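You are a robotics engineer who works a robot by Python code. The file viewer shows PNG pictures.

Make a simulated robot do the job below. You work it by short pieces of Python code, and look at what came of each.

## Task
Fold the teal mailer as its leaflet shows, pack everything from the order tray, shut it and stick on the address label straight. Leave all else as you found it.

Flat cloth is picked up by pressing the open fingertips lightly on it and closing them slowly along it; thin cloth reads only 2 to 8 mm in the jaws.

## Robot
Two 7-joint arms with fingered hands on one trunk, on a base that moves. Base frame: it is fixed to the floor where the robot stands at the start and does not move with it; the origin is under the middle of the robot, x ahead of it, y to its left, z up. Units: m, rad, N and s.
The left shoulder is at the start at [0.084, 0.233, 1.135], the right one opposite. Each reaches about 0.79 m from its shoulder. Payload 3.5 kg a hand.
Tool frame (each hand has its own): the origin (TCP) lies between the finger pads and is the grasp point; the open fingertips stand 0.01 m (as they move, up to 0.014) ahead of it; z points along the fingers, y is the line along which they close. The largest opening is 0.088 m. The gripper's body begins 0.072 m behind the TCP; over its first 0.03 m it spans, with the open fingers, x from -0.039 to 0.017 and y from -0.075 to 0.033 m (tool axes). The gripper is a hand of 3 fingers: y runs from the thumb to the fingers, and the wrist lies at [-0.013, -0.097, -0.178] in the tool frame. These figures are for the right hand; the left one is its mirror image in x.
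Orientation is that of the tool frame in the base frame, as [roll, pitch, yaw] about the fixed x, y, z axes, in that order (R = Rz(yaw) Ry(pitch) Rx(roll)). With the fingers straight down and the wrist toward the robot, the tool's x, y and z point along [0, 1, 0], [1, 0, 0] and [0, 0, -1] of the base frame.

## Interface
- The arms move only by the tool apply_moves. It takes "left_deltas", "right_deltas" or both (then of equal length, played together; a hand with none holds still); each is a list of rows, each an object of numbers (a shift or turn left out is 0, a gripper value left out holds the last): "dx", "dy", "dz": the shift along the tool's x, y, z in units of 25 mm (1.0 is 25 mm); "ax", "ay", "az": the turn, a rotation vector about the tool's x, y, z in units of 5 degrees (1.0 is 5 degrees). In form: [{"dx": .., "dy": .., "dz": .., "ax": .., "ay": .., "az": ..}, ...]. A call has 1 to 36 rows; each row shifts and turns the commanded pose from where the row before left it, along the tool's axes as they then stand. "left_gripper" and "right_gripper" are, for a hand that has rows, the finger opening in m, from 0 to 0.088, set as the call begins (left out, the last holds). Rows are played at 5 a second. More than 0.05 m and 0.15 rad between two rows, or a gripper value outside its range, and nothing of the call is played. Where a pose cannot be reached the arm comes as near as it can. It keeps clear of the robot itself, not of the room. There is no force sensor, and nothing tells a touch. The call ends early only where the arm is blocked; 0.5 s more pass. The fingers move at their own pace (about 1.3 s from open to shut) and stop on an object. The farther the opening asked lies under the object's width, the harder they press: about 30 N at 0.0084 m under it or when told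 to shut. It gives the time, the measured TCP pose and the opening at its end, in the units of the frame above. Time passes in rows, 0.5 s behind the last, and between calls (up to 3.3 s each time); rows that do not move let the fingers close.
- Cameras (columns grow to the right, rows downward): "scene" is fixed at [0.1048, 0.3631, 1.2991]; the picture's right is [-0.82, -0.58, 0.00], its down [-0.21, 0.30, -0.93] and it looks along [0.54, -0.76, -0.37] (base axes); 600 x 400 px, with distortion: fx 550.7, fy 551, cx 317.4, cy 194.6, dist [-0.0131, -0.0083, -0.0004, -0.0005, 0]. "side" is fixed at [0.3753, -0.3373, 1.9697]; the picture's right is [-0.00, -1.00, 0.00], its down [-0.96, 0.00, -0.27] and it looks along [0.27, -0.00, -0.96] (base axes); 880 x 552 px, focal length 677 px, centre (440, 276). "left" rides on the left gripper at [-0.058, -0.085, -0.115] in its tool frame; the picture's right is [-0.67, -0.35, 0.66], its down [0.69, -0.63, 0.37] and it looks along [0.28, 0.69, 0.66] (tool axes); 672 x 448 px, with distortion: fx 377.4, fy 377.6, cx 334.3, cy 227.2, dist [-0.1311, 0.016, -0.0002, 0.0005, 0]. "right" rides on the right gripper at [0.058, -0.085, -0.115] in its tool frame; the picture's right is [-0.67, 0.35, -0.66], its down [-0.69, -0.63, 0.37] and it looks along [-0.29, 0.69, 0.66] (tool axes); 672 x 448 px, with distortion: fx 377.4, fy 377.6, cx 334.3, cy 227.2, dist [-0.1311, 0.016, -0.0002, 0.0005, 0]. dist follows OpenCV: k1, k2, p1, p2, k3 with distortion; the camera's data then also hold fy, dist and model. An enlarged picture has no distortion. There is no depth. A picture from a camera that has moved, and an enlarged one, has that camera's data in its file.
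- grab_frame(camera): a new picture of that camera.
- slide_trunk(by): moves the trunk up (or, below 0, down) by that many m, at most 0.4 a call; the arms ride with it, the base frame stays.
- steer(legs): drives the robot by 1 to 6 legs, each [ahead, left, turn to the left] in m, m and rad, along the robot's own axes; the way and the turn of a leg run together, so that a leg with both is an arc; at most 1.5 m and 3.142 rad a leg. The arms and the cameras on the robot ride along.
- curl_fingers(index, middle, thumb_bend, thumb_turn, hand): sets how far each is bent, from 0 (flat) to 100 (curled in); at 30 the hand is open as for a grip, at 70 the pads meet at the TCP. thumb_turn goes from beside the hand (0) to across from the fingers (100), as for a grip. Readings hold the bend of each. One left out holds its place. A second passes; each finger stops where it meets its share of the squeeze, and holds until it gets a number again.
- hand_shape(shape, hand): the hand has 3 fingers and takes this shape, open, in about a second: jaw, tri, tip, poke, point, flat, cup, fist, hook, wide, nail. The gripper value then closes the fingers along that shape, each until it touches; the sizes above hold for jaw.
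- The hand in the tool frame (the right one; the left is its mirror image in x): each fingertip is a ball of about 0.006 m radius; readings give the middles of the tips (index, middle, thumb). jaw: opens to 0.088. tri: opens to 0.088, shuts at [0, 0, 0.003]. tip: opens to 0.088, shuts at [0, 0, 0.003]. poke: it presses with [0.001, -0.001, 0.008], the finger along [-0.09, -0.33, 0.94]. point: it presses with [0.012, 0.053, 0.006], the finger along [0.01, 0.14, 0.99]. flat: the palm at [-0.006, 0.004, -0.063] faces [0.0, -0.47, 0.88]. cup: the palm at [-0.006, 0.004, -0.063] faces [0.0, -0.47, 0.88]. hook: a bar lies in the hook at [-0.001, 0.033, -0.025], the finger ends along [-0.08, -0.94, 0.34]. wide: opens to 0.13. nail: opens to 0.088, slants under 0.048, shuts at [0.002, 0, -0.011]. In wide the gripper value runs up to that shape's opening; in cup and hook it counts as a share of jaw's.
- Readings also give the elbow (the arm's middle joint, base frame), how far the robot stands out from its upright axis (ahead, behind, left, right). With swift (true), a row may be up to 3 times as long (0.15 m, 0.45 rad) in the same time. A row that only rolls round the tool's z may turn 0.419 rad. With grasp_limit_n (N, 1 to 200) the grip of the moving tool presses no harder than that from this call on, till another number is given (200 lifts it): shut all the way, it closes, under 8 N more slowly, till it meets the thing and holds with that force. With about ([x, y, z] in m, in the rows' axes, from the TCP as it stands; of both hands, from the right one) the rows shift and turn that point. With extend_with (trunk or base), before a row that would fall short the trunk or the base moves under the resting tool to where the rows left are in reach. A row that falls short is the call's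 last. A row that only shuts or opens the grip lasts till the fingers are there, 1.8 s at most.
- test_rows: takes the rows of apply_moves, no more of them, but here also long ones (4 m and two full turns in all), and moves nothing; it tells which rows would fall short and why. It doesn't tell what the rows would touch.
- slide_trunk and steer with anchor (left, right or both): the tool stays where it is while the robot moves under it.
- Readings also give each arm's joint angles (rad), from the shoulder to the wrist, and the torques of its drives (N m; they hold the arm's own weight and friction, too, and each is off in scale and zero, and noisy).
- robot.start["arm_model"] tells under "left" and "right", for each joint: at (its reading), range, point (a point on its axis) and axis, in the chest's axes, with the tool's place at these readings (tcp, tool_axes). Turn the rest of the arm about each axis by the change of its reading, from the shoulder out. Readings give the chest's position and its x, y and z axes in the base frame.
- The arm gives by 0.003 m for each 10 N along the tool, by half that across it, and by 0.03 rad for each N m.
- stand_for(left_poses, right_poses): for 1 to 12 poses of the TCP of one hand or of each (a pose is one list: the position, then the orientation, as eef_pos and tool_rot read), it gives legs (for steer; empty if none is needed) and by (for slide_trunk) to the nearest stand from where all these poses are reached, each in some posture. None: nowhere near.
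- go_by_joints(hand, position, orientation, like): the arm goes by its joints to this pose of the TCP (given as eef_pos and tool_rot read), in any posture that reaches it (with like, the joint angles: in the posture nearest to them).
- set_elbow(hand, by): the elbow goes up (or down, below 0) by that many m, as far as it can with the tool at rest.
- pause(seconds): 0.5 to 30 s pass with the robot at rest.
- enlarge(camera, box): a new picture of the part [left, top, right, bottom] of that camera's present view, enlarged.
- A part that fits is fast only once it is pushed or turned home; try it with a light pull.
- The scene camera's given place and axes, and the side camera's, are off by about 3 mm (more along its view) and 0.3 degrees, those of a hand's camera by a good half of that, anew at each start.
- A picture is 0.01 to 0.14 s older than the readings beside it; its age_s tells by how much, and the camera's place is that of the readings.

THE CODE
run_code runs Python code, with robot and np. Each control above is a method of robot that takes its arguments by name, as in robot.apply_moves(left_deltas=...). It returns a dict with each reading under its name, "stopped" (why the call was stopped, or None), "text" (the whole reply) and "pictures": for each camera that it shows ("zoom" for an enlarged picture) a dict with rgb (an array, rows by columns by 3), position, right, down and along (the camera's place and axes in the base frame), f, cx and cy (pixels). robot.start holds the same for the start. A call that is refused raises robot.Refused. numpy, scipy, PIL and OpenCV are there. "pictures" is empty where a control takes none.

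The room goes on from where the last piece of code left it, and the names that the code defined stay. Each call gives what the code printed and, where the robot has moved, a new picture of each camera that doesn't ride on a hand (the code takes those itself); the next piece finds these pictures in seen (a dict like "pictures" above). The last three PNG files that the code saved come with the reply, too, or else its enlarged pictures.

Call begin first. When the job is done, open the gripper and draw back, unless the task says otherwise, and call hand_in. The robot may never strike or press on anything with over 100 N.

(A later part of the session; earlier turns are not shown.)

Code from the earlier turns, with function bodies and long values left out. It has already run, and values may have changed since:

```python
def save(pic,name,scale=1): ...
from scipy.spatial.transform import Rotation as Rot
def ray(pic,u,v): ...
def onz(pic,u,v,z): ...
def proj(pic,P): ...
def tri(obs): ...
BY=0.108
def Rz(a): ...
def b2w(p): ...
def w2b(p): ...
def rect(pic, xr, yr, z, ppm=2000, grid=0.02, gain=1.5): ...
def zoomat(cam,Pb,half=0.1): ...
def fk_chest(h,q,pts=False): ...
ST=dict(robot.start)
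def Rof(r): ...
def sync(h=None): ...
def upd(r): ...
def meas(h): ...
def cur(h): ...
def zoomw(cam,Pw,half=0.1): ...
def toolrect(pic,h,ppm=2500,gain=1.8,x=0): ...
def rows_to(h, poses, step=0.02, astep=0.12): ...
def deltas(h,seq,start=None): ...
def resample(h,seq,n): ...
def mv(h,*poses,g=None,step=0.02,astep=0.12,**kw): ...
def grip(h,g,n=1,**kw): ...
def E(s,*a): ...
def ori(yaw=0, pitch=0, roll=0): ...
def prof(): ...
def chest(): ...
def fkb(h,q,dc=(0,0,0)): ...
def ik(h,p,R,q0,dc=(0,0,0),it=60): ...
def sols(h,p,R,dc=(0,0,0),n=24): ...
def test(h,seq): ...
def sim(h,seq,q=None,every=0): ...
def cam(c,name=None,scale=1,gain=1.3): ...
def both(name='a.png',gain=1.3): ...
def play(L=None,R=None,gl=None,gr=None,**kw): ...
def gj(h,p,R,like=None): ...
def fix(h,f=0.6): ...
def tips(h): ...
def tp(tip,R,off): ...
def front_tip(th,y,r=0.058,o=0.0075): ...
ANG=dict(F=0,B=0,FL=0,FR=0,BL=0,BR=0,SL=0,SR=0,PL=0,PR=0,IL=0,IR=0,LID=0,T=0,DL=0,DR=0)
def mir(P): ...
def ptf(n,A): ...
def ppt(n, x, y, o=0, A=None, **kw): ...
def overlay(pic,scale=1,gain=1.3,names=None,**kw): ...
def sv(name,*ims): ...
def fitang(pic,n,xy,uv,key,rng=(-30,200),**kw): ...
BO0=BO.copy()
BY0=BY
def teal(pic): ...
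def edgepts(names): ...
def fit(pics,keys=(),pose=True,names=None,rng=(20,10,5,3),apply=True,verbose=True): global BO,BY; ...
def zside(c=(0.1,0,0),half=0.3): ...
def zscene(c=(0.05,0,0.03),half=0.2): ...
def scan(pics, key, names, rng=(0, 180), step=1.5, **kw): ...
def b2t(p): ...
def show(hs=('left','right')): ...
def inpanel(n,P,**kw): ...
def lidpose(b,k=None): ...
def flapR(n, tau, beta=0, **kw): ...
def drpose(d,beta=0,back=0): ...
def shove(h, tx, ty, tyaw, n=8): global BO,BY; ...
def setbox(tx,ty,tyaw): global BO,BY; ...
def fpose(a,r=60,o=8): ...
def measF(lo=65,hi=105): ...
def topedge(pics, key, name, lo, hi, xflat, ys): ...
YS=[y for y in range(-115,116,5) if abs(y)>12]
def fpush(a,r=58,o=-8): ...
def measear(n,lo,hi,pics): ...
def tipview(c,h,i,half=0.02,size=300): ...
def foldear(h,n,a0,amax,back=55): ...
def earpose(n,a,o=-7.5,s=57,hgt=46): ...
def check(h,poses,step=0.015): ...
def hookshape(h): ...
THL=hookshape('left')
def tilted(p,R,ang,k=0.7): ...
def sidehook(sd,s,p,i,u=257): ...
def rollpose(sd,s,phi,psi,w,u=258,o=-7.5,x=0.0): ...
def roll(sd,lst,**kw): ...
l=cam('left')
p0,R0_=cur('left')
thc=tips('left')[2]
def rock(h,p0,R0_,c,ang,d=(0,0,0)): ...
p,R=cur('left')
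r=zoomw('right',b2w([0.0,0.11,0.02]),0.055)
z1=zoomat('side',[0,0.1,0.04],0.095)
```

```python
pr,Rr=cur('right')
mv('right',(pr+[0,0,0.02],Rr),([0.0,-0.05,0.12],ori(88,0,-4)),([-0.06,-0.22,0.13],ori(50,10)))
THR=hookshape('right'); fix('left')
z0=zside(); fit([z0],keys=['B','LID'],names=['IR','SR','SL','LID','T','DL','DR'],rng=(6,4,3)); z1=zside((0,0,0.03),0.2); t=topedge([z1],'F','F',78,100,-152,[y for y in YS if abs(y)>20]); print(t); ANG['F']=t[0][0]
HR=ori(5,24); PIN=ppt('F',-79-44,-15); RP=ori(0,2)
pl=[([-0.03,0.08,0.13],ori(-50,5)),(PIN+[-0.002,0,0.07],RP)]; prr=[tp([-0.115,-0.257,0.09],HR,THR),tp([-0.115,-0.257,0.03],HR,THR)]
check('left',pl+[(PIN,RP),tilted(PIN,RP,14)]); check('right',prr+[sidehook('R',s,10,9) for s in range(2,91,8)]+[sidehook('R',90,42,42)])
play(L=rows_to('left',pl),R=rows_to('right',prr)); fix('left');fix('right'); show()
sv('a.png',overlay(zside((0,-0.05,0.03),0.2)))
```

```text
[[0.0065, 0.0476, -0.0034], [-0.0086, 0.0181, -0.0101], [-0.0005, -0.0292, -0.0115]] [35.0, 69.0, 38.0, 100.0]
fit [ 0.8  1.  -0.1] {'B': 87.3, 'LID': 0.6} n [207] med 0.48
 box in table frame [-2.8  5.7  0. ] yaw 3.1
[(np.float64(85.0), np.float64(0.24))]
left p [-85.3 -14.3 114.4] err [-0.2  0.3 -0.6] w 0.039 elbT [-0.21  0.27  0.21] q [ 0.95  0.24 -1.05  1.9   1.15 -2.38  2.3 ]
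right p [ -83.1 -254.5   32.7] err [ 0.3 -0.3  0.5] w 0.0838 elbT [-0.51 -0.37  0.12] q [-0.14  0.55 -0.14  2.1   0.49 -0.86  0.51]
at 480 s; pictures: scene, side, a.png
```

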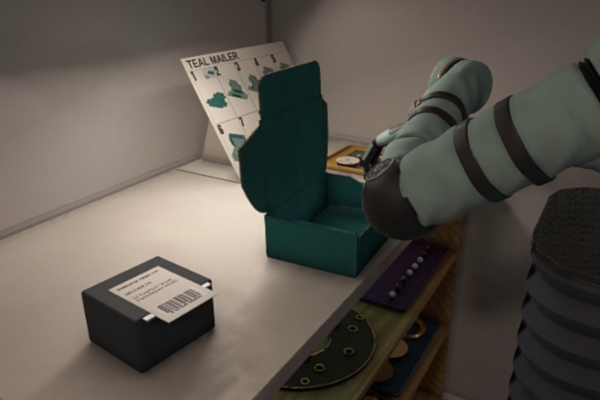

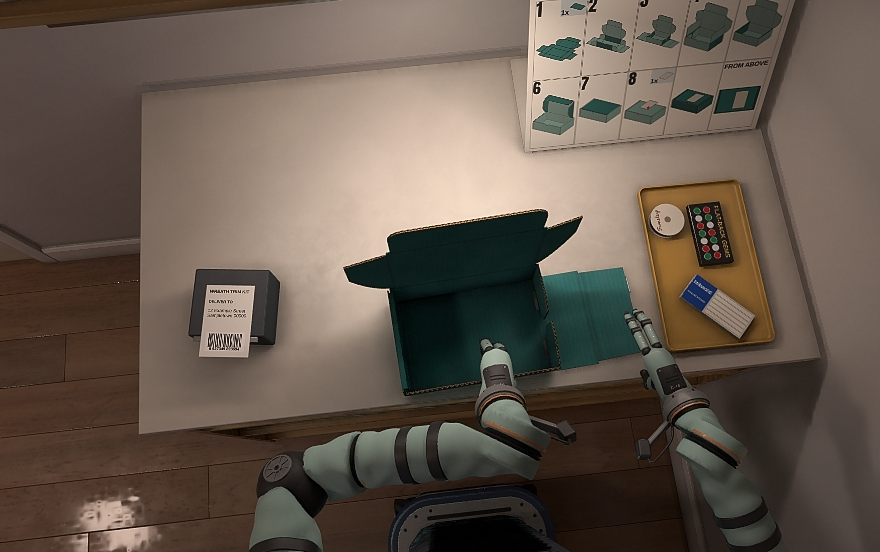

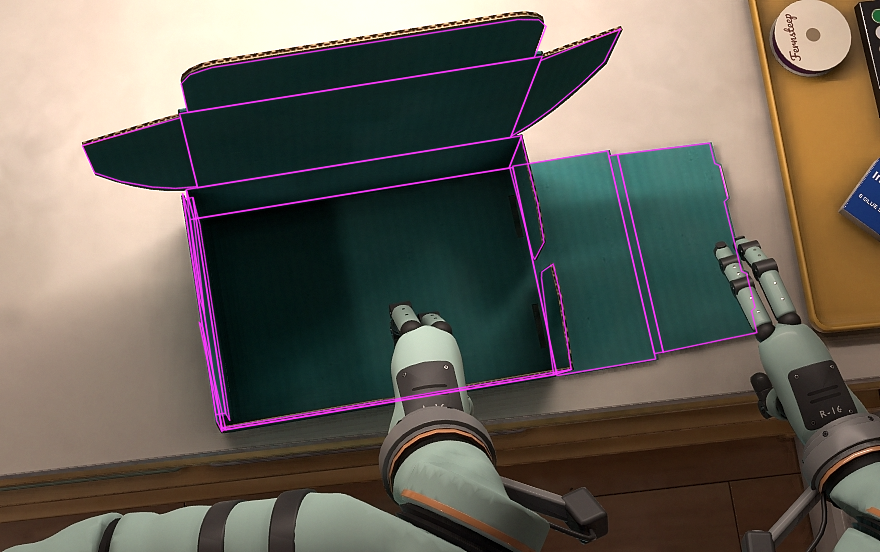

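```python
mv('left',(PIN,RP)); grip('left',0.0,grasp_limit_n=12)
mv('left',*[tilted(PIN,RP,a) for a in (4,8,11,14)],step=0.012)
mv('right',tp([-0.112,-0.257,0.015],HR,THR),tp([-0.0615,-0.257,0.015],HR,THR),step=0.012)
r=cam('right'); im=overlay(r,names=['T'])
mv('left',*[tilted(PIN,RP,a) for a in (11,8,4,0.5)],step=0.012); grip('left',0.04)
mv('left',(PIN+[0,0,0.07],RP),([0.0,0.04,0.12],ori(-85,0,4))); grip('left',0.088,grasp_limit_n=200)
mv('left',([0.0,0.042,0.03],ori(-88,0,4))); fix('left'); mv('left',([0.0,0.042,0.006],ori(-88,0,4)),step=0.006)
ANG.update(SR=6,PR=3,IR=3)
z0=zside(); fit([z0],keys=['B','LID'],names=['IR','SR','SL','LID','T','DL','DR'],rng=(8,5,3)); z1=zside((0,-0.1,0.03),0.2)
r=cam('right'); sv('a.png',im,overlay(r)); show(); print(tips('right')[2])
```

```text
fit [-0.4 -0.2  1.1] {'B': 86.8, 'LID': 0.9} n [176] med 0.38
 box in table frame [-3.2  5.5  0. ] yaw 4.2
left p [ 0.7 42.6 11.5] err [-0.5  0.4  5.5] w 0.082 elbT [-0.22  0.35  0.23] q [ 0.93  0.51 -1.    1.32  1.68 -1.08 -0.48]
right p [ -33.8 -252.5   15.8] err [ 1.2  0.4 -0.6] w 0.0839 elbT [-0.45 -0.36  0.12] q [ 0.02  0.52 -0.18  1.89  0.49 -0.8   0.48]
[-0.0651 -0.2554  0.0145]
at 501 s; pictures: scene, side, a.png
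```

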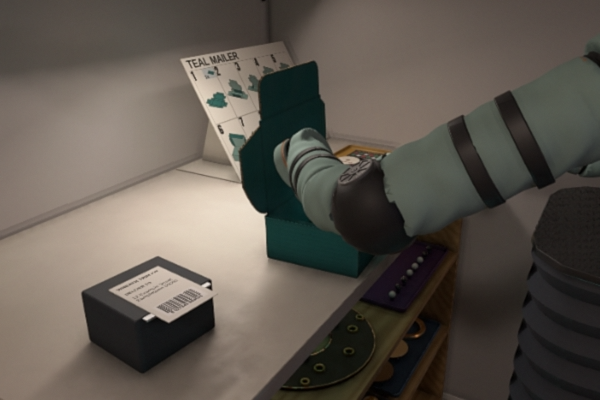

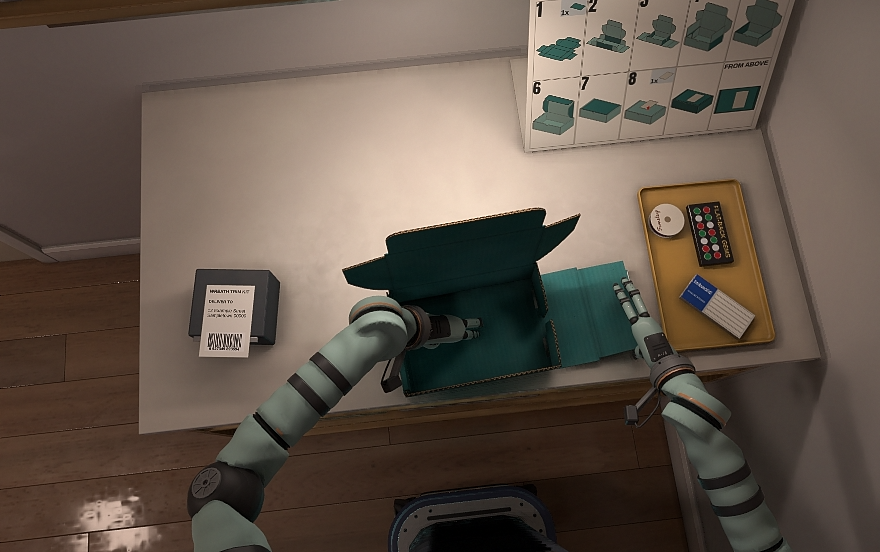

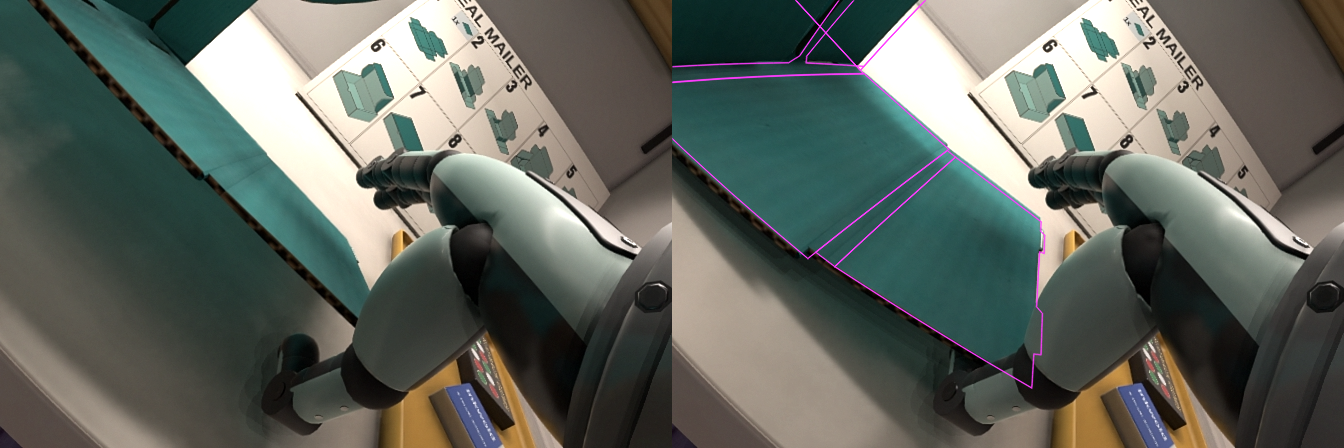

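```python
fix('right',0.7)
def sidehook(sd,s,p,i,u=256):
    sg=1 if sd=='L' else -1
    tip=ppt('I'+sd,-64,sg*u,-7.5,**{'S'+sd:s,'P'+sd:p,'I'+sd:i})
    return tp(tip,ori(-sg*4,24),THL if sd=='L' else THR)
mv('right',*[sidehook('R',s,min(10,3+s/4),min(9,3+s/4)) for s in range(8,91,4)],sidehook('R',90,10,9),step=0.01)
ANG.update(SR=90,PR=10,IR=9); z1=zside((0,-0.1,0.06),0.15); r=cam('right'); sv('a.png',overlay(z1),overlay(r)); show()
```

```text
left p [ 2.  43.3 10.8] err [0.8 1.1 4.8] w 0.0816 elbT [-0.22  0.35  0.23] q [ 0.93  0.51 -1.    1.32  1.68 -1.07 -0.48]
right p [ -33.6 -108.9  136.3] err [-0.8  0.1  0.5] w 0.0838 elbT [-0.39 -0.26  0.09] q [ 0.23  0.21 -0.33  2.2   0.37 -1.51  0.8 ]
at 508 s; pictures: scene, side, a.png
```

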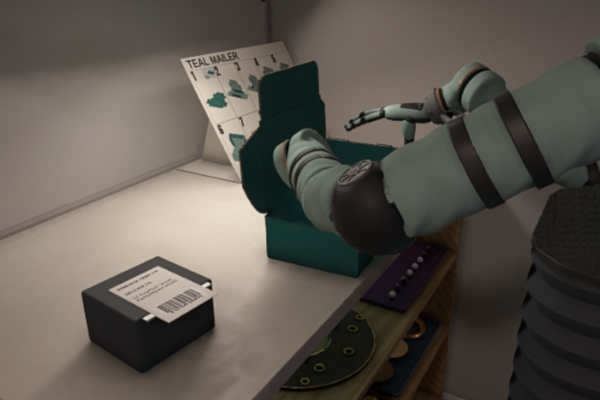

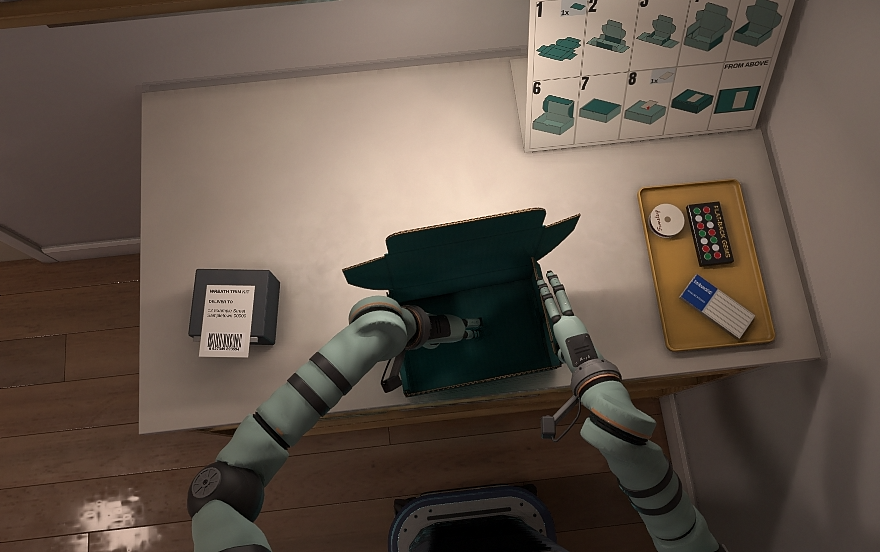

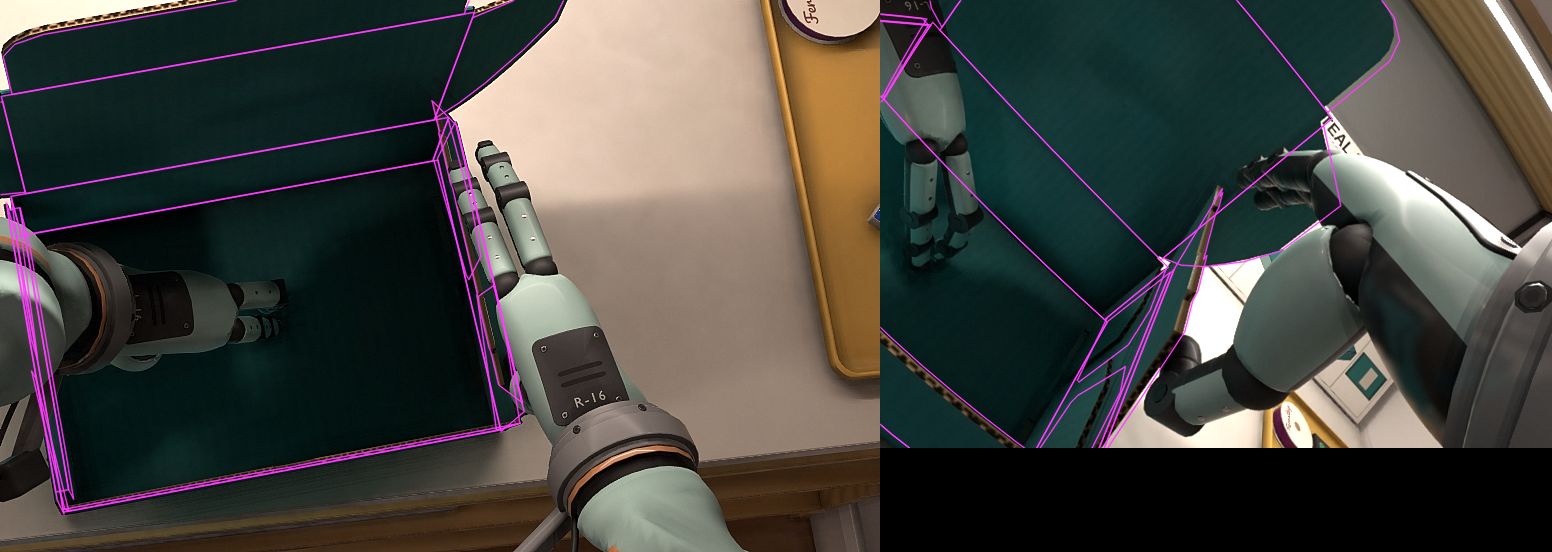

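```python
mv('right',*[sidehook('R',90,a,a) for a in range(12,43,3)],step=0.01); upd(robot.pause(seconds=1))
mv('right',*[sidehook('R',90-40*k,42-32*k,42-32*k) for k in np.linspace(0.1,1,10)],step=0.012)
p,R=cur('right'); mv('right',(p+[0,-0.03,0.045],R))
upd(robot.hand_shape(shape='jaw',hand='right')); grip('right',0.088,grasp_limit_n=200)
pre=[rollpose('R',65,50,35,.088,o=-35)[0]]
s=rows_to('right',pre+[rollpose('R',*a)[0] for a in [(65,50,35,.088),(90,60,32,.088),(90,90,25,.075),(90,135,12,.05),(90,180,12,.011)]]); sim('right',s,every=4); test('right',s)
```

```text
0 [ 0.2   0.66 -0.11  2.16  0.84 -1.24  0.64] [-0.43 -0.37  0.15]
    4 [ 0.27  0.9  -0.22  1.88  1.56 -0.83 -0.16] [-0.42 -0.42  0.2 ]
    8 [ 0.47  0.82 -0.26  1.47  2.29 -1.26 -0.8 ] [-0.36 -0.4   0.21]
    12 [ 0.8   0.68 -0.4   0.86  2.73 -1.96 -1.  ] [-0.27 -0.35  0.24]
    16 [ 0.76  0.61 -0.42  0.98  2.58 -1.78 -1.01] [-0.27 -0.33  0.22]
    20 [ 0.77  0.56 -0.51  1.09  2.34 -1.61 -0.97] [-0.27 -0.32  0.21]
    24 [ 0.79  0.55 -0.6   1.06  2.15 -1.56 -0.97] [-0.27 -0.31  0.21]
right sim end q [ 0.79  0.55 -0.6   1.06  2.15 -1.56 -0.97] elb [-0.27 -0.31  0.21] wr [ 0.01 -0.25  0.17] margin 0.13 err 0.0002 min|q6| 0.83
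every row is in reach
right fingertips at the last pose, as now bent (base frame): [[0.594, -0.461, 0.889], [0.608, -0.457, 0.888], [0.616, -0.556, 0.869]]
at 520 s; pictures: scene, side
```

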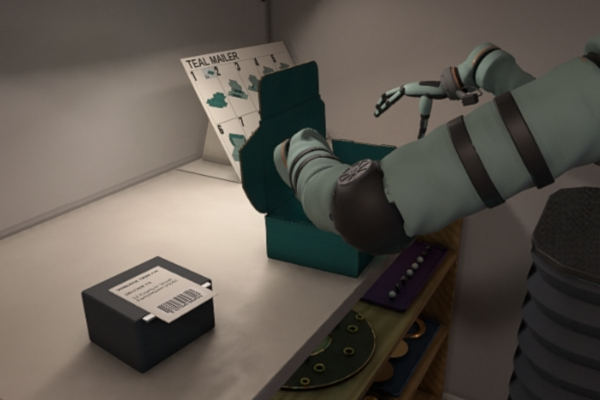

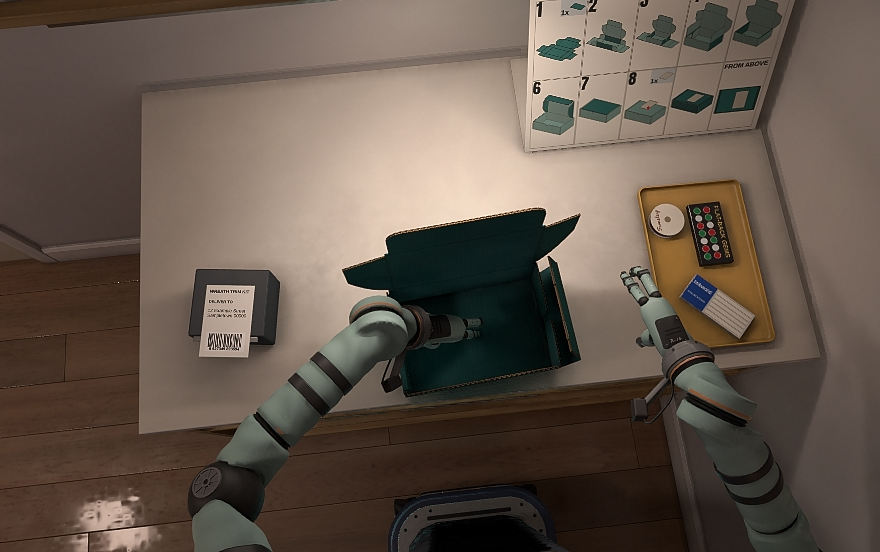

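```python
mv('right',*pre); fix('right'); ANG.update(SR=65,PR=32,IR=18)
z0=zside(); fit([z0],keys=['B','LID','SR','IR'],names=['IR','SR','SL','LID','T','DL','DR'],rng=(8,5,3))
mv('right',*[rollpose('R',*a)[0] for a in [(65,50,35,.088),(73,52,35,.088),(82,54,34,.088),(90,58,32,.088),(90,70,30,.088),(90,80,28,.088)]],step=0.008)
roll('R',[(90,90,25,.078),(90,100,20,.069),(90,110,15,.063)]); print((tips('right')*1000).round(0).tolist())
ANG.update(SR=90,PR=66,IR=44); im=overlay(zside((0,-0.09,0.05),0.13),gain=1.8)
roll('R',[(90,118,13,.059),(90,126,12,.055),(90,134,12,.050),(90,142,12,.044),(90,150,12,.038)]); print((tips('right')*1000).round(0).tolist())
ANG.update(SR=90,PR=90,IR=60); l=zoomw('left',b2w([-0.01,-0.1,0.035]),0.07); sv('a.png',im,overlay(l,gain=2.2,names=['IR'])); show()
```

```text
fit [ 0.2 -1.   0.2] {'B': 86.8, 'LID': 1.0, 'SR': 67.9, 'IR': 9.0} n [234] med 0.29
 box in table frame [-2.9  4.5  0. ] yaw 4.4
[[-6.0, -62.0, 66.0], [9.0, -62.0, 66.0], [-1.0, -135.0, 47.0]]
[[-6.0, -82.0, 32.0], [7.0, -81.0, 32.0], [-1.0, -129.0, 23.0]]
left p [ 1.7 43.7 10.8] err [0.6 0.6 4.8] w 0.0829 elbT [-0.21  0.35  0.23] q [ 0.93  0.51 -1.    1.32  1.68 -1.07 -0.48]
right p [  -1.2 -107.1   29.4] err [-1.2  0.1  0.4] w 0.0375 elbT [-0.25 -0.32  0.2 ] q [ 0.75  0.49 -0.48  1.12  2.05 -1.64 -0.86]
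at 534 s; pictures: scene, side, a.png
```

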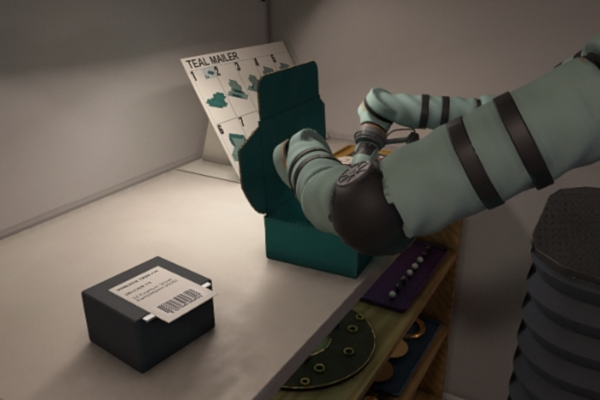

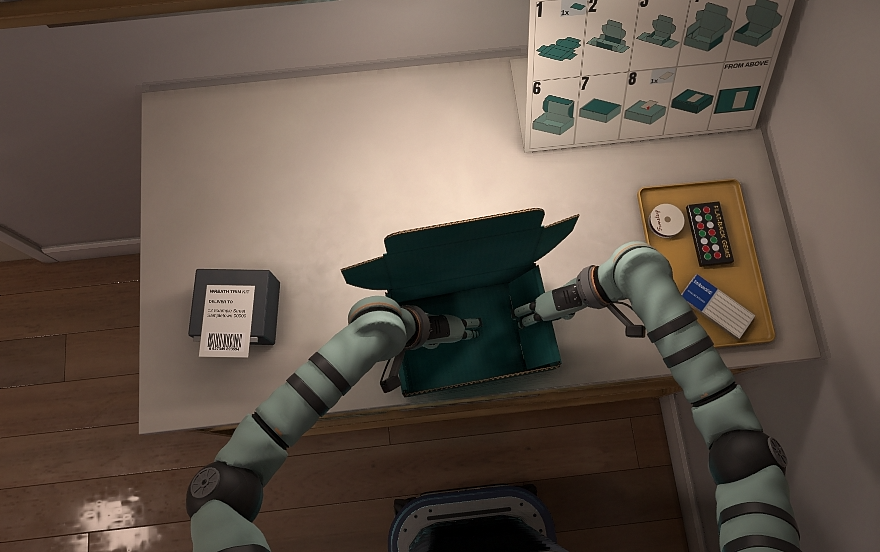

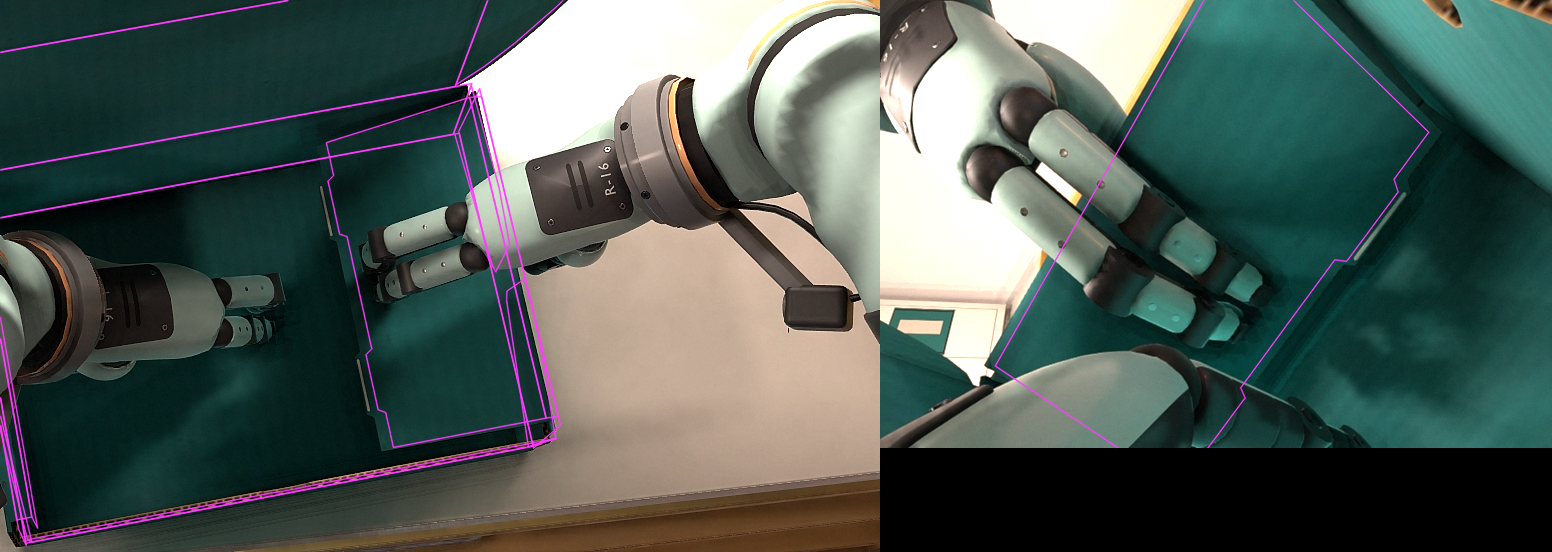

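```python
z0=zside(); fit([z0],keys=['B'],names=['SL','LID','T','DL','DR'],rng=(6,4,3))
for a in [(90,158,12,.032),(90,165,12,.025),(90,172,12,.018),(90,178,12,.012)]:
    roll('R',[a+(256,)]); print(a,ST['right_width'],(tips('right')*1000).round(0).tolist())
grip('right',0.0); p0,R0_=cur('right'); thc=tips('right')[2]
for ang in (3,6,9,4,0,-4):
    mv('right',rock('right',p0,R0_,thc,ang),astep=0.03); print(ang,ST['right_width'],(tips('right')*1000).round(0).tolist(),ST['right_bend'])
ANG.update(SR=90,PR=90,IR=90)
l=zoomw('left',b2w([-0.01,-0.1,0.035]),0.07); sv('a.png',overlay(l,gain=2.2,names=['T'])); show()
```

```text
fit [-0.1  2.3 -0.2] {'B': 86.8} n [129] med 0.29
 box in table frame [-3.2  6.8  0. ] yaw 4.2
(90, 158, 12, 0.032) 0.0282 [[-5.0, -93.0, 26.0], [8.0, -94.0, 28.0], [-0.0, -128.0, 22.0]]
(90, 165, 12, 0.025) 0.0263 [[-5.0, -93.0, 27.0], [9.0, -92.0, 27.0], [-0.0, -129.0, 20.0]]
(90, 172, 12, 0.018) 0.0232 [[-3.0, -96.0, 24.0], [9.0, -95.0, 25.0], [0.0, -126.0, 21.0]]
(90, 178, 12, 0.012) 0.0218 [[-5.0, -99.0, 24.0], [10.0, -98.0, 25.0], [0.0, -129.0, 21.0]]
3 0.0215 [[-4.0, -102.0, 25.0], [10.0, -102.0, 26.0], [-1.0, -129.0, 19.0]] [62.0, 61.0, 62.0, 100.0]
6 0.0196 [[-4.0, -105.0, 26.0], [10.0, -105.0, 26.0], [0.0, -129.0, 21.0]] [64.0, 63.0, 63.0, 100.0]
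9 0.019 [[-3.0, -107.0, 26.0], [10.0, -105.0, 27.0], [0.0, -128.0, 20.0]] [66.0, 64.0, 63.0, 100.0]
4 0.0128 [[-2.0, -111.0, 24.0], [10.0, -111.0, 24.0], [2.0, -126.0, 21.0]] [70.0, 69.0, 65.0, 100.0]
0 0.0098 [[-5.0, -111.0, 22.0], [8.0, -110.0, 23.0], [-0.0, -127.0, 21.0]] [70.0, 68.0, 66.0, 100.0]
-4 0.0098 [[-4.0, -112.0, 22.0], [9.0, -111.0, 24.0], [-0.0, -127.0, 22.0]] [70.0, 70.0, 66.0, 100.0]
left p [ 2.2 42.2 12.2] err [1.1 1.3 6.2] w 0.081 elbT [-0.21  0.35  0.23] q [ 0.93  0.51 -1.    1.33  1.68 -1.07 -0.48]
right p [   0.  -119.9   23.1] err [ 0.  -0.9  1. ] w 0.0098 elbT [-0.25 -0.32  0.2 ] q [ 0.75  0.51 -0.5   1.14  1.99 -1.64 -0.84]
at 544 s; pictures: scene, side, a.png
```

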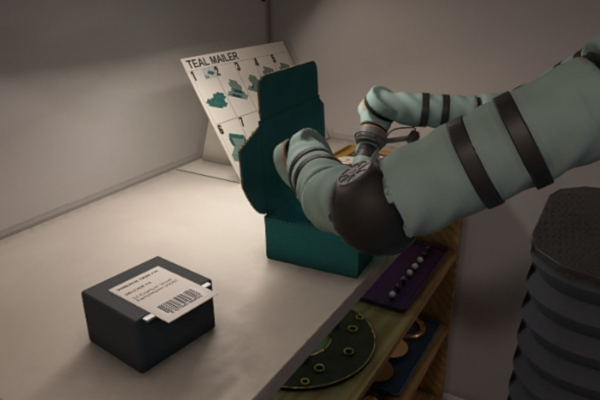

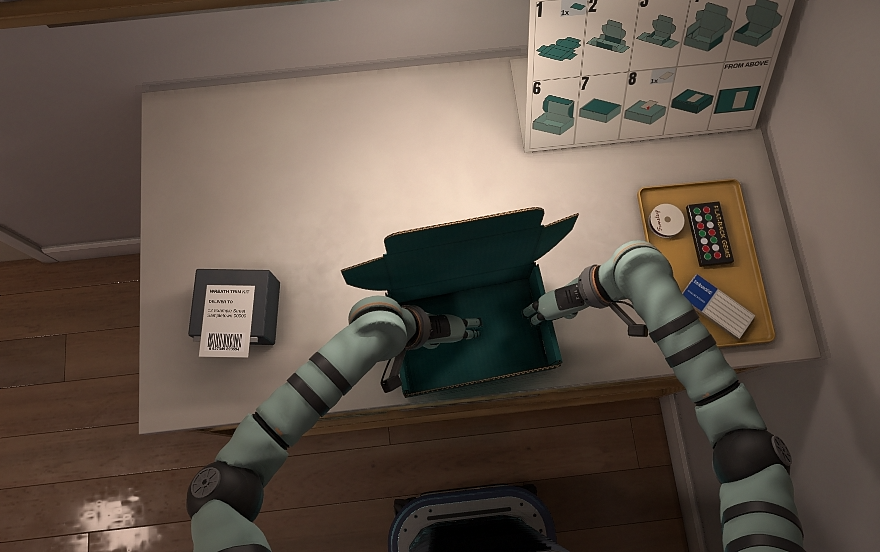

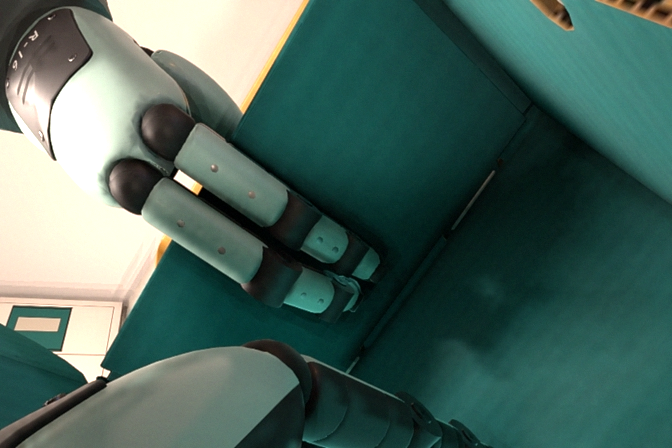

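```python
grip('right',0.02); grip('right',0.04)
p,R=cur('right'); mv('right',(p+[0,-0.003,0.08],R),([-0.02,-0.17,0.14],ori(80,10)))
l=zoomw('left',b2w([0.0,-0.11,0.02]),0.06)
p,R=cur('left'); mv('left',(p+[0,0,0.02],R),([0,0.045,0.12],R),([-0.06,0.2,0.14],ori(-60,5)))
mv('right',([-0.13,-0.2,0.16],ori(30,10))); fix('left');fix('right')
z0=zside(); fit([z0],keys=['B','LID','DL','DR'],names=['SL','SR','LID','T','DL','DR'],rng=(6,4,3)); z1=zside((0,0,0.04),0.13); print(topedge([z1],'F','F',78,100,-152,[y for y in YS if abs(y)>20]))
sv('a.png',overlay(l,gain=2.2,names=['T']),overlay(z1,gain=2.2,names=['T']))
zt=robot.enlarge(camera='side',box=[620,170,800,360])['pictures']['zoom']; zc=robot.enlarge(camera='scene',box=[315,125,465,205])['pictures']['zoom']; r=cam('right')
sv('b.png',overlay(zt,names=['T']),overlay(zc,gain=1.8,names=['T'])); show()
```

```text
fit [5.  0.  0.3] {'B': 90.6, 'LID': -2.9, 'DL': 0.1, 'DR': -20.2} n [192] med 0.53
 box in table frame [1.8 7.2 0. ] yaw 4.5
[(np.float64(82.0), np.float64(0.3))]
left p [-64.3 202.1 141.4] err [-0.1  0.7  0.6] w 0.082 elbT [-0.32  0.52  0.32] q [ 0.73  1.23 -0.8   2.12  1.58 -0.97  0.25]
right p [-136.2 -198.5  159.7] err [-0.1  0.3 -0.1] w 0.0403 elbT [-0.42 -0.47  0.23] q [ 0.16  1.04 -0.15  2.39  1.33 -1.33  0.64]
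at 555 s; pictures: scene, side, a.png, b.png
```

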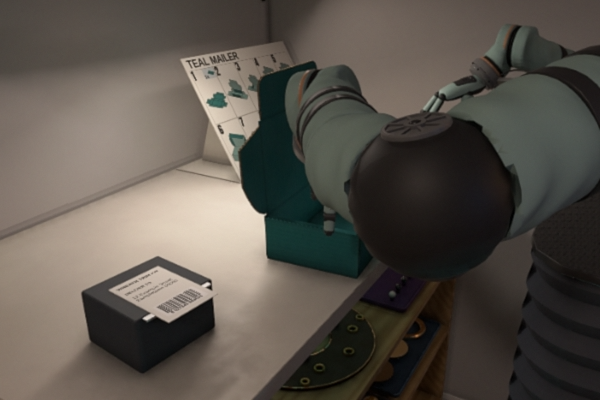

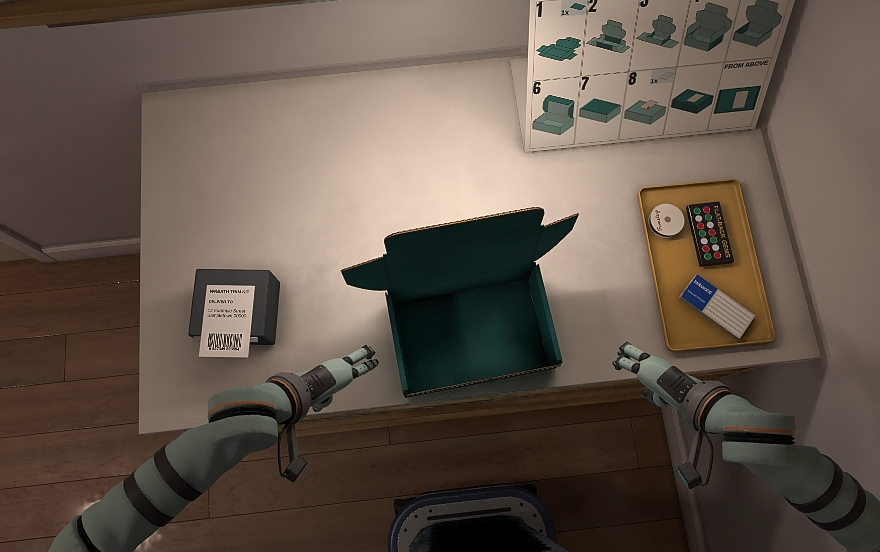

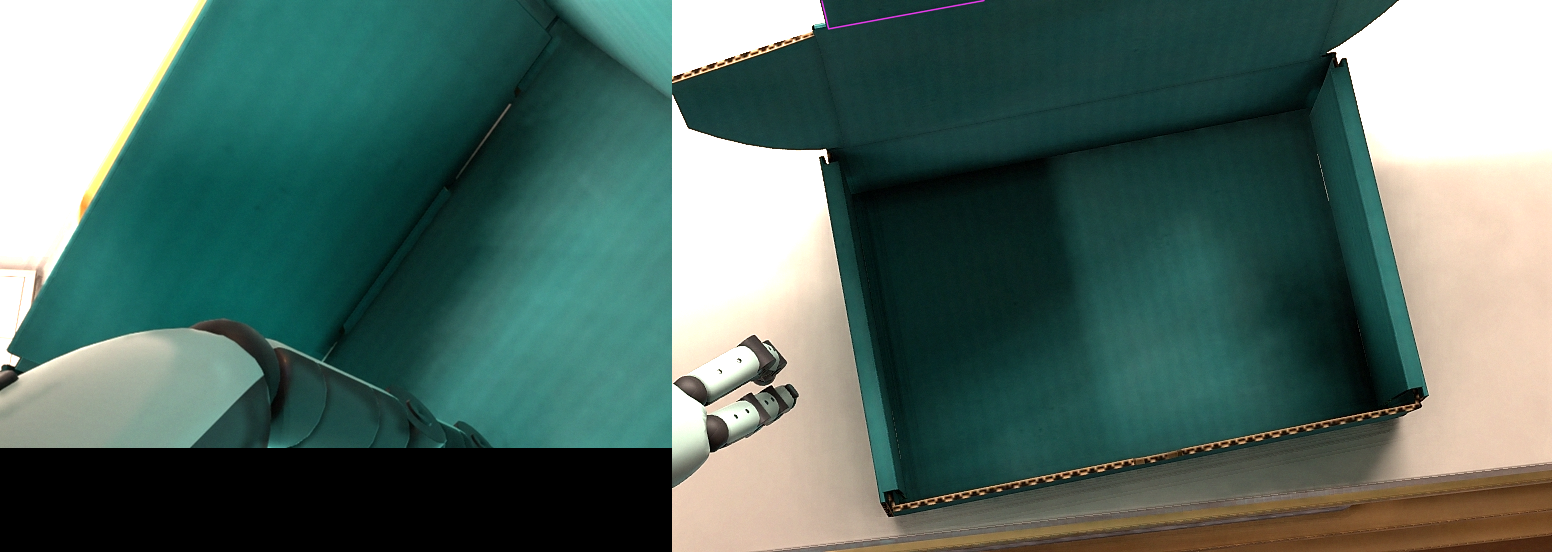

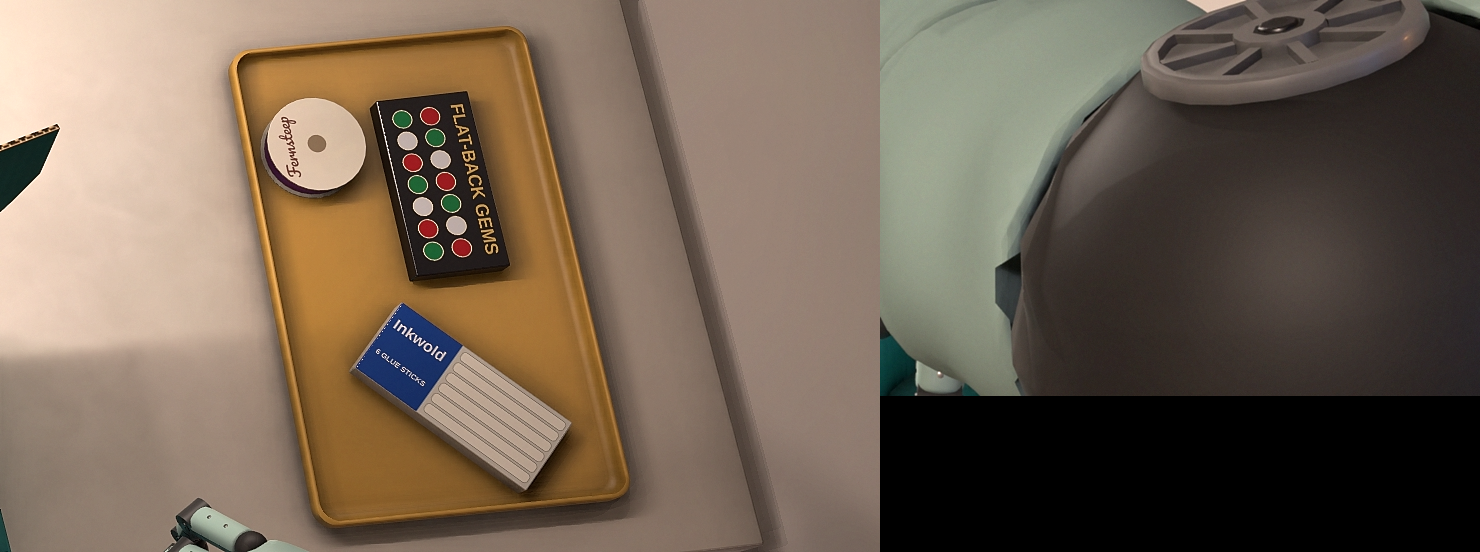

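```python
setbox(-3.2,6.8,4.2); ANG.update(B=86.8,LID=1,F=85)
pk=[([-0.15,0.36,0.12],ori(-20,20)),([-0.17,0.42,0.03],ori(0,30))]; check('left',pk); mv('left',*pk,step=0.03); upd(robot.set_elbow(hand='left',by=-0.1)); show(['left'])
zc=robot.enlarge(camera='scene',box=[325,140,455,190])['pictures']['zoom']
sv('b.png',overlay(zc,scale=2,gain=1.8,names=['T']))
```

```text
left p [-172.4  417.4   31.6] err [-2.4 -2.6  1.6] w 0.082 elbT [-0.61  0.24  0.11] q [-0.48 -0.13  0.55  2.23  1.2  -0.94 -0.58]
at 560 s; pictures: scene, side, b.png
```

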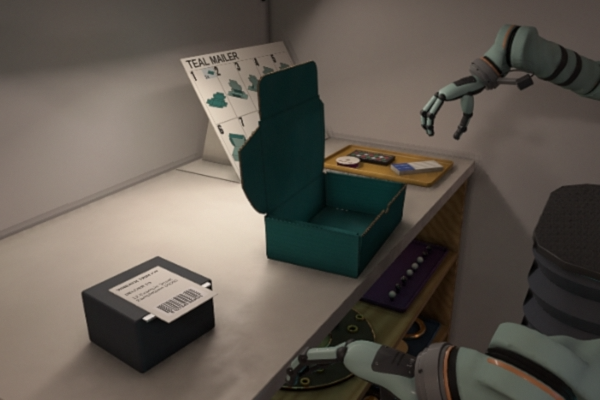

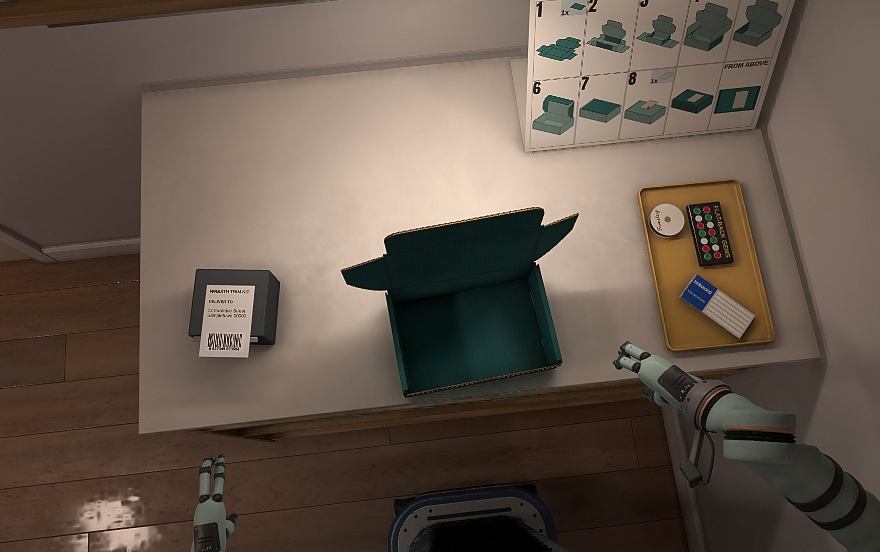

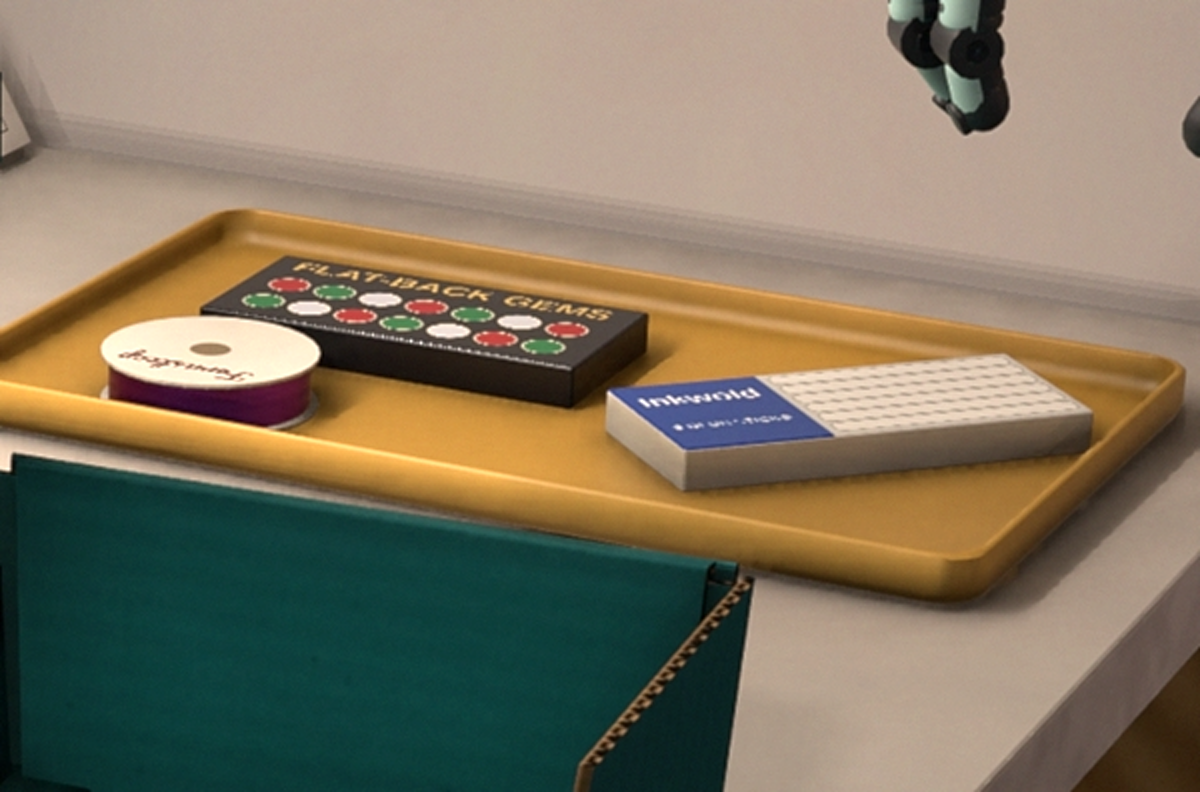

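```python
def w2t(p): return Rz(-BY0)@(np.array(p)-BO0)
def T2(a,b):
    P,e=tri([(zt,*a),(zc,b[0]/2,b[1]/2)]); return w2t(P),e
G=[T2((401,303),(607,390)),T2((355,367),(686,452)),T2((527,487),(1093,412)),T2((571,422),(1003,353))]
M=[T2((377,101),(200,309)),T2((467,91),(285,255)),T2((510,262),(648,313)),T2((416,276),(572,368))]
S=T2((317,143),(210,349))
for x in G+M+[S]: print((x[0]*1000).round(1),x[1])
print('spool r',np.linalg.norm(onz(zt,366,143,0.86+S[0][2])-onz(zt,317,143,0.86+S[0][2])))
for a,b in [((686,452),(686,490)),((572,368),(572,406))]:
    o,d=ray(zc,a[0]/2,a[1]/2); o2,d2=ray(zc,b[0]/2,b[1]/2); print('h',np.arccos(d@d2)*1.3/0.94)
print('rim',w2t(tri([(zt,325,524),(zc,955/2,566/2)])[0]),w2t(tri([(zt,625,492),(zc,1180/2,367/2)])[0]))
```

```text
[  56.8 -382.8   14.7] [0.0012, 0.0012]
[  22.1 -348.9   13.9] [0.0008, 0.0008]
[ -57.7 -431.3   13.2] [0.0004, 0.0004]
[ -23.4 -464.3   14.3] [0.0009, 0.0009]
[ 181.7 -395.7   13.9] [0.0012, 0.0012]
[ 181.7 -450.1   14.8] [0.0012, 0.0012]
[  73.5 -451.8   14. ] [0.0004, 0.0004]
[  71.8 -394.9   14.8] [0.0011, 0.0011]
[ 157.9 -352.9   18.4] [0.0011, 0.0011]
spool r 0.028941969405047813
h 0.010220627618436215
h 0.010235890489881763
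rim [-0.0627 -0.3142  0.0097] [-0.0655 -0.4868  0.0107]
at 560 s; pictures: none, as the robot has not moved
```

```python
def t2b(p): return w2b(BO0+Rz(BY0)@np.array(p,float))
def tori(yaw,pitch=0,roll=0): return ori(yaw-np.degrees(BY-BY0),pitch,roll)
mv('left',([-0.17,0.44,0.12],ori(0,20)))
upd(robot.steer(legs=[[0.09,0,0]])); sync(); show(); print(b2t(chest()[1]))
GL=np.array([-0.0005,-0.407,0]); GM=np.array([0.119,-0.423,0]); SP=np.array([0.158,-0.353,0]); up=lambda z:np.array([0,0,z])
seq=[(t2b(GL+up(0.1)),tori(-44)),(t2b(GL+up(0.015)),tori(-44)),(t2b(GL+up(0.13)),tori(-44)),([0.0,-0.2,0.14],ori(30)),([0.012,-0.066,0.13],ori(90)),([0.012,-0.066,0.016],ori(90)),([0.012,-0.066,0.13],ori(90)),([0.02,-0.25,0.14],ori(0)),(t2b(GM+up(0.1)),tori(-90)),(t2b(GM+up(0.015)),tori(-90))]
q=None
for a in seq:
    q0=np.array(ST['right_joint angles']) if q is None else q
    prev=cur('right') if q is None else last
    s=[(prev[0]+(np.array(a[0])-prev[0])*k,prev[1]@Rot.from_rotvec(Rot.from_matrix(prev[1].T@a[1]).as_rotvec()*k).as_matrix()) for k in np.linspace(0.1,1,10)]
    q=sim('right',s,q0); last=(np.array(a[0]),a[1])
```

```text
left p [-73.9 431.  120.4] err [0. 0. 0.] w 0.082 elbT [-0.52  0.37  0.13] q [-0.47  0.32  0.55  2.47  1.1  -1.29  0.26]
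right p [ -38.3 -206.4  157.4] err [0. 0. 0.] w 0.0403 elbT [-0.33 -0.47  0.23] q [ 0.16  1.03 -0.16  2.38  1.32 -1.33  0.63]
[-0.4206  0.0253  0.3884]
right sim end q [ 0.11  0.92 -0.05  2.07  1.04 -1.99  1.78] elb [-0.37 -0.43  0.21] wr [-0.1  -0.35  0.28] margin 0.15 err 0.0001 min|q6| 1.35
right sim end q [ 0.06  0.85 -0.19  1.91  0.76 -1.68  1.69] elb [-0.38 -0.42  0.19] wr [-0.1  -0.35  0.19] margin 0.46 err 0.0002 min|q6| 1.68
right sim end q [ 0.14  0.95 -0.    2.1   1.16 -2.1   1.83] elb [-0.36 -0.44  0.22] wr [-0.1  -0.35  0.31] margin 0.41 err 0.0000 min|q6| 1.72
right sim end q [ 0.39  0.87 -0.28  2.16  1.43 -1.64  0.68] elb [-0.29 -0.42  0.21] wr [-0.08 -0.26  0.32] margin 0.29 err 0.0000 min|q6| 1.64
right sim end q [ 0.75  0.6  -0.55  1.77  1.94 -1.79 -0.17] elb [-0.18 -0.34  0.22] wr [ 0.02 -0.16  0.31] margin 0.37 err 0.0000 min|q6| 1.63
right sim end q [ 0.57  0.46 -0.55  1.57  1.7  -1.66 -0.48] elb [-0.22 -0.31  0.16] wr [ 0.02 -0.16  0.19] margin 0.76 err 0.0000 min|q6| 1.66
right sim end q [ 0.75  0.59 -0.55  1.77  1.94 -1.79 -0.16] elb [-0.18 -0.34  0.21] wr [ 0.02 -0.16  0.31] margin 0.75 err 0.0000 min|q6| 1.68
right sim end q [ 0.39  0.9  -0.29  2.16  1.22 -1.78  1.22] elb [-0.29 -0.42  0.22] wr [-0.08 -0.26  0.32] margin 0.35 err 0.0001 min|q6| 1.61
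right sim end q [ 0.71  0.62 -0.18  1.29  0.97 -2.47  2.49] elb [-0.2  -0.35  0.22] wr [ 0.08 -0.34  0.28] margin 0.38 err 0.0001 min|q6| 1.85
right sim end q [ 0.68  0.62 -0.36  1.1   0.83 -2.09  2.41] elb [-0.2  -0.35  0.21] wr [ 0.08 -0.34  0.19] margin 0.44 err 0.0000 min|q6| 2.09
at 563 s; pictures: scene, side
```

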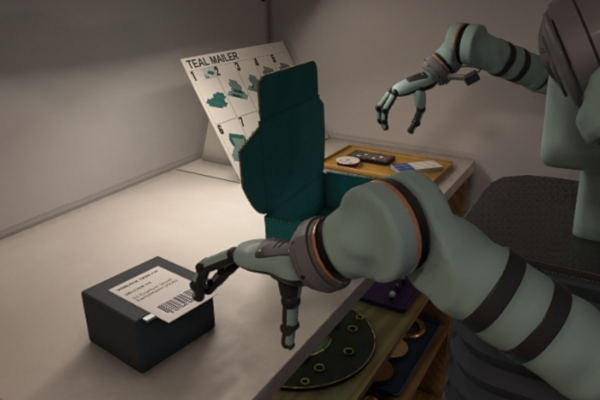

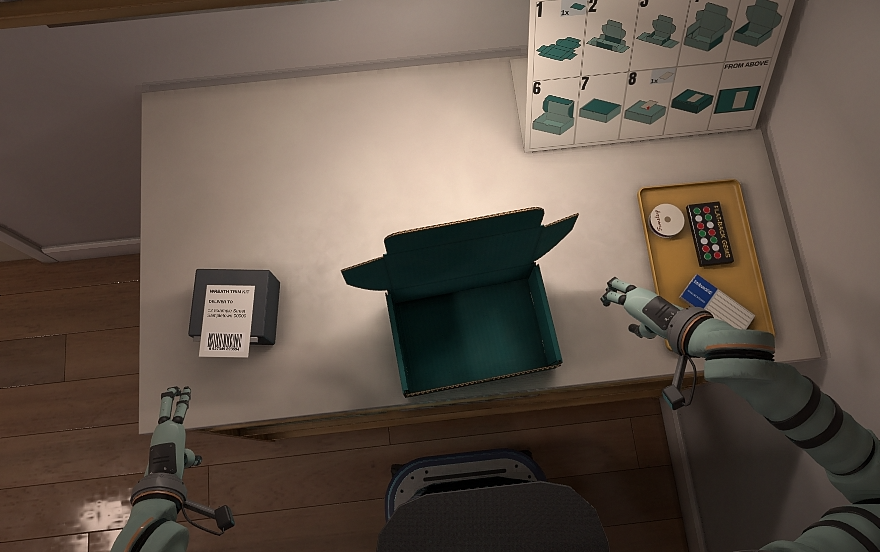

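```python
upd(robot.set_elbow(hand='right',by=-0.07))
mv('right',(t2b(GL+up(0.11)),tori(-44)),g=0.068,step=0.025); fix('right'); mv('right',(t2b(GL+up(0.035)),tori(-44))); fix('right'); show(['right'])
for z in (0.022,0.017,0.015,0.014):
    mv('right',(t2b(GL+up(z)),tori(-44)),step=0.005); print(z,((meas('right')[0]-cur('right')[0])*1000).round(1),(tips('right')[:,2]*1000).round(1),ST['right_joint torques'])
r=cam('right'); z1=zoomw('side',b2w(t2b(GL)),0.09); sv('a.png',overlay(z1,names=['T']),overlay(r,names=['T']))
```

```text
right p [ -29.1 -413.1   36.8] err [-0.6 -0.1  0.7] w 0.0645 elbT [-0.35 -0.38  0.14] q [ 0.05  0.6   0.06  1.96  0.71 -1.84  1.45]
0.022 [0.9 0.5 1.1] [19.4 20.9 21.1] [5.32, 6.43, 3.41, 4.3, -0.33, 0.14, 0.03]
0.017 [ 0.4 -0.9  0.3] [13.6 15.1 15.3] [6.25, 6.6, 3.47, 4.13, -0.29, 0.16, 0.03]
0.015 [-0.8  0.7  0.7] [12.  13.5 13.7] [5.41, 5.57, 3.48, 4.29, -0.29, 0.12, 0.05]
0.014 [-1.4 -0.9  2.2] [12.5 14.  14.2] [6.36, 6.45, 3.31, 4.19, -0.36, 0.14, 0.01]
at 571 s; pictures: scene, side, a.png
```

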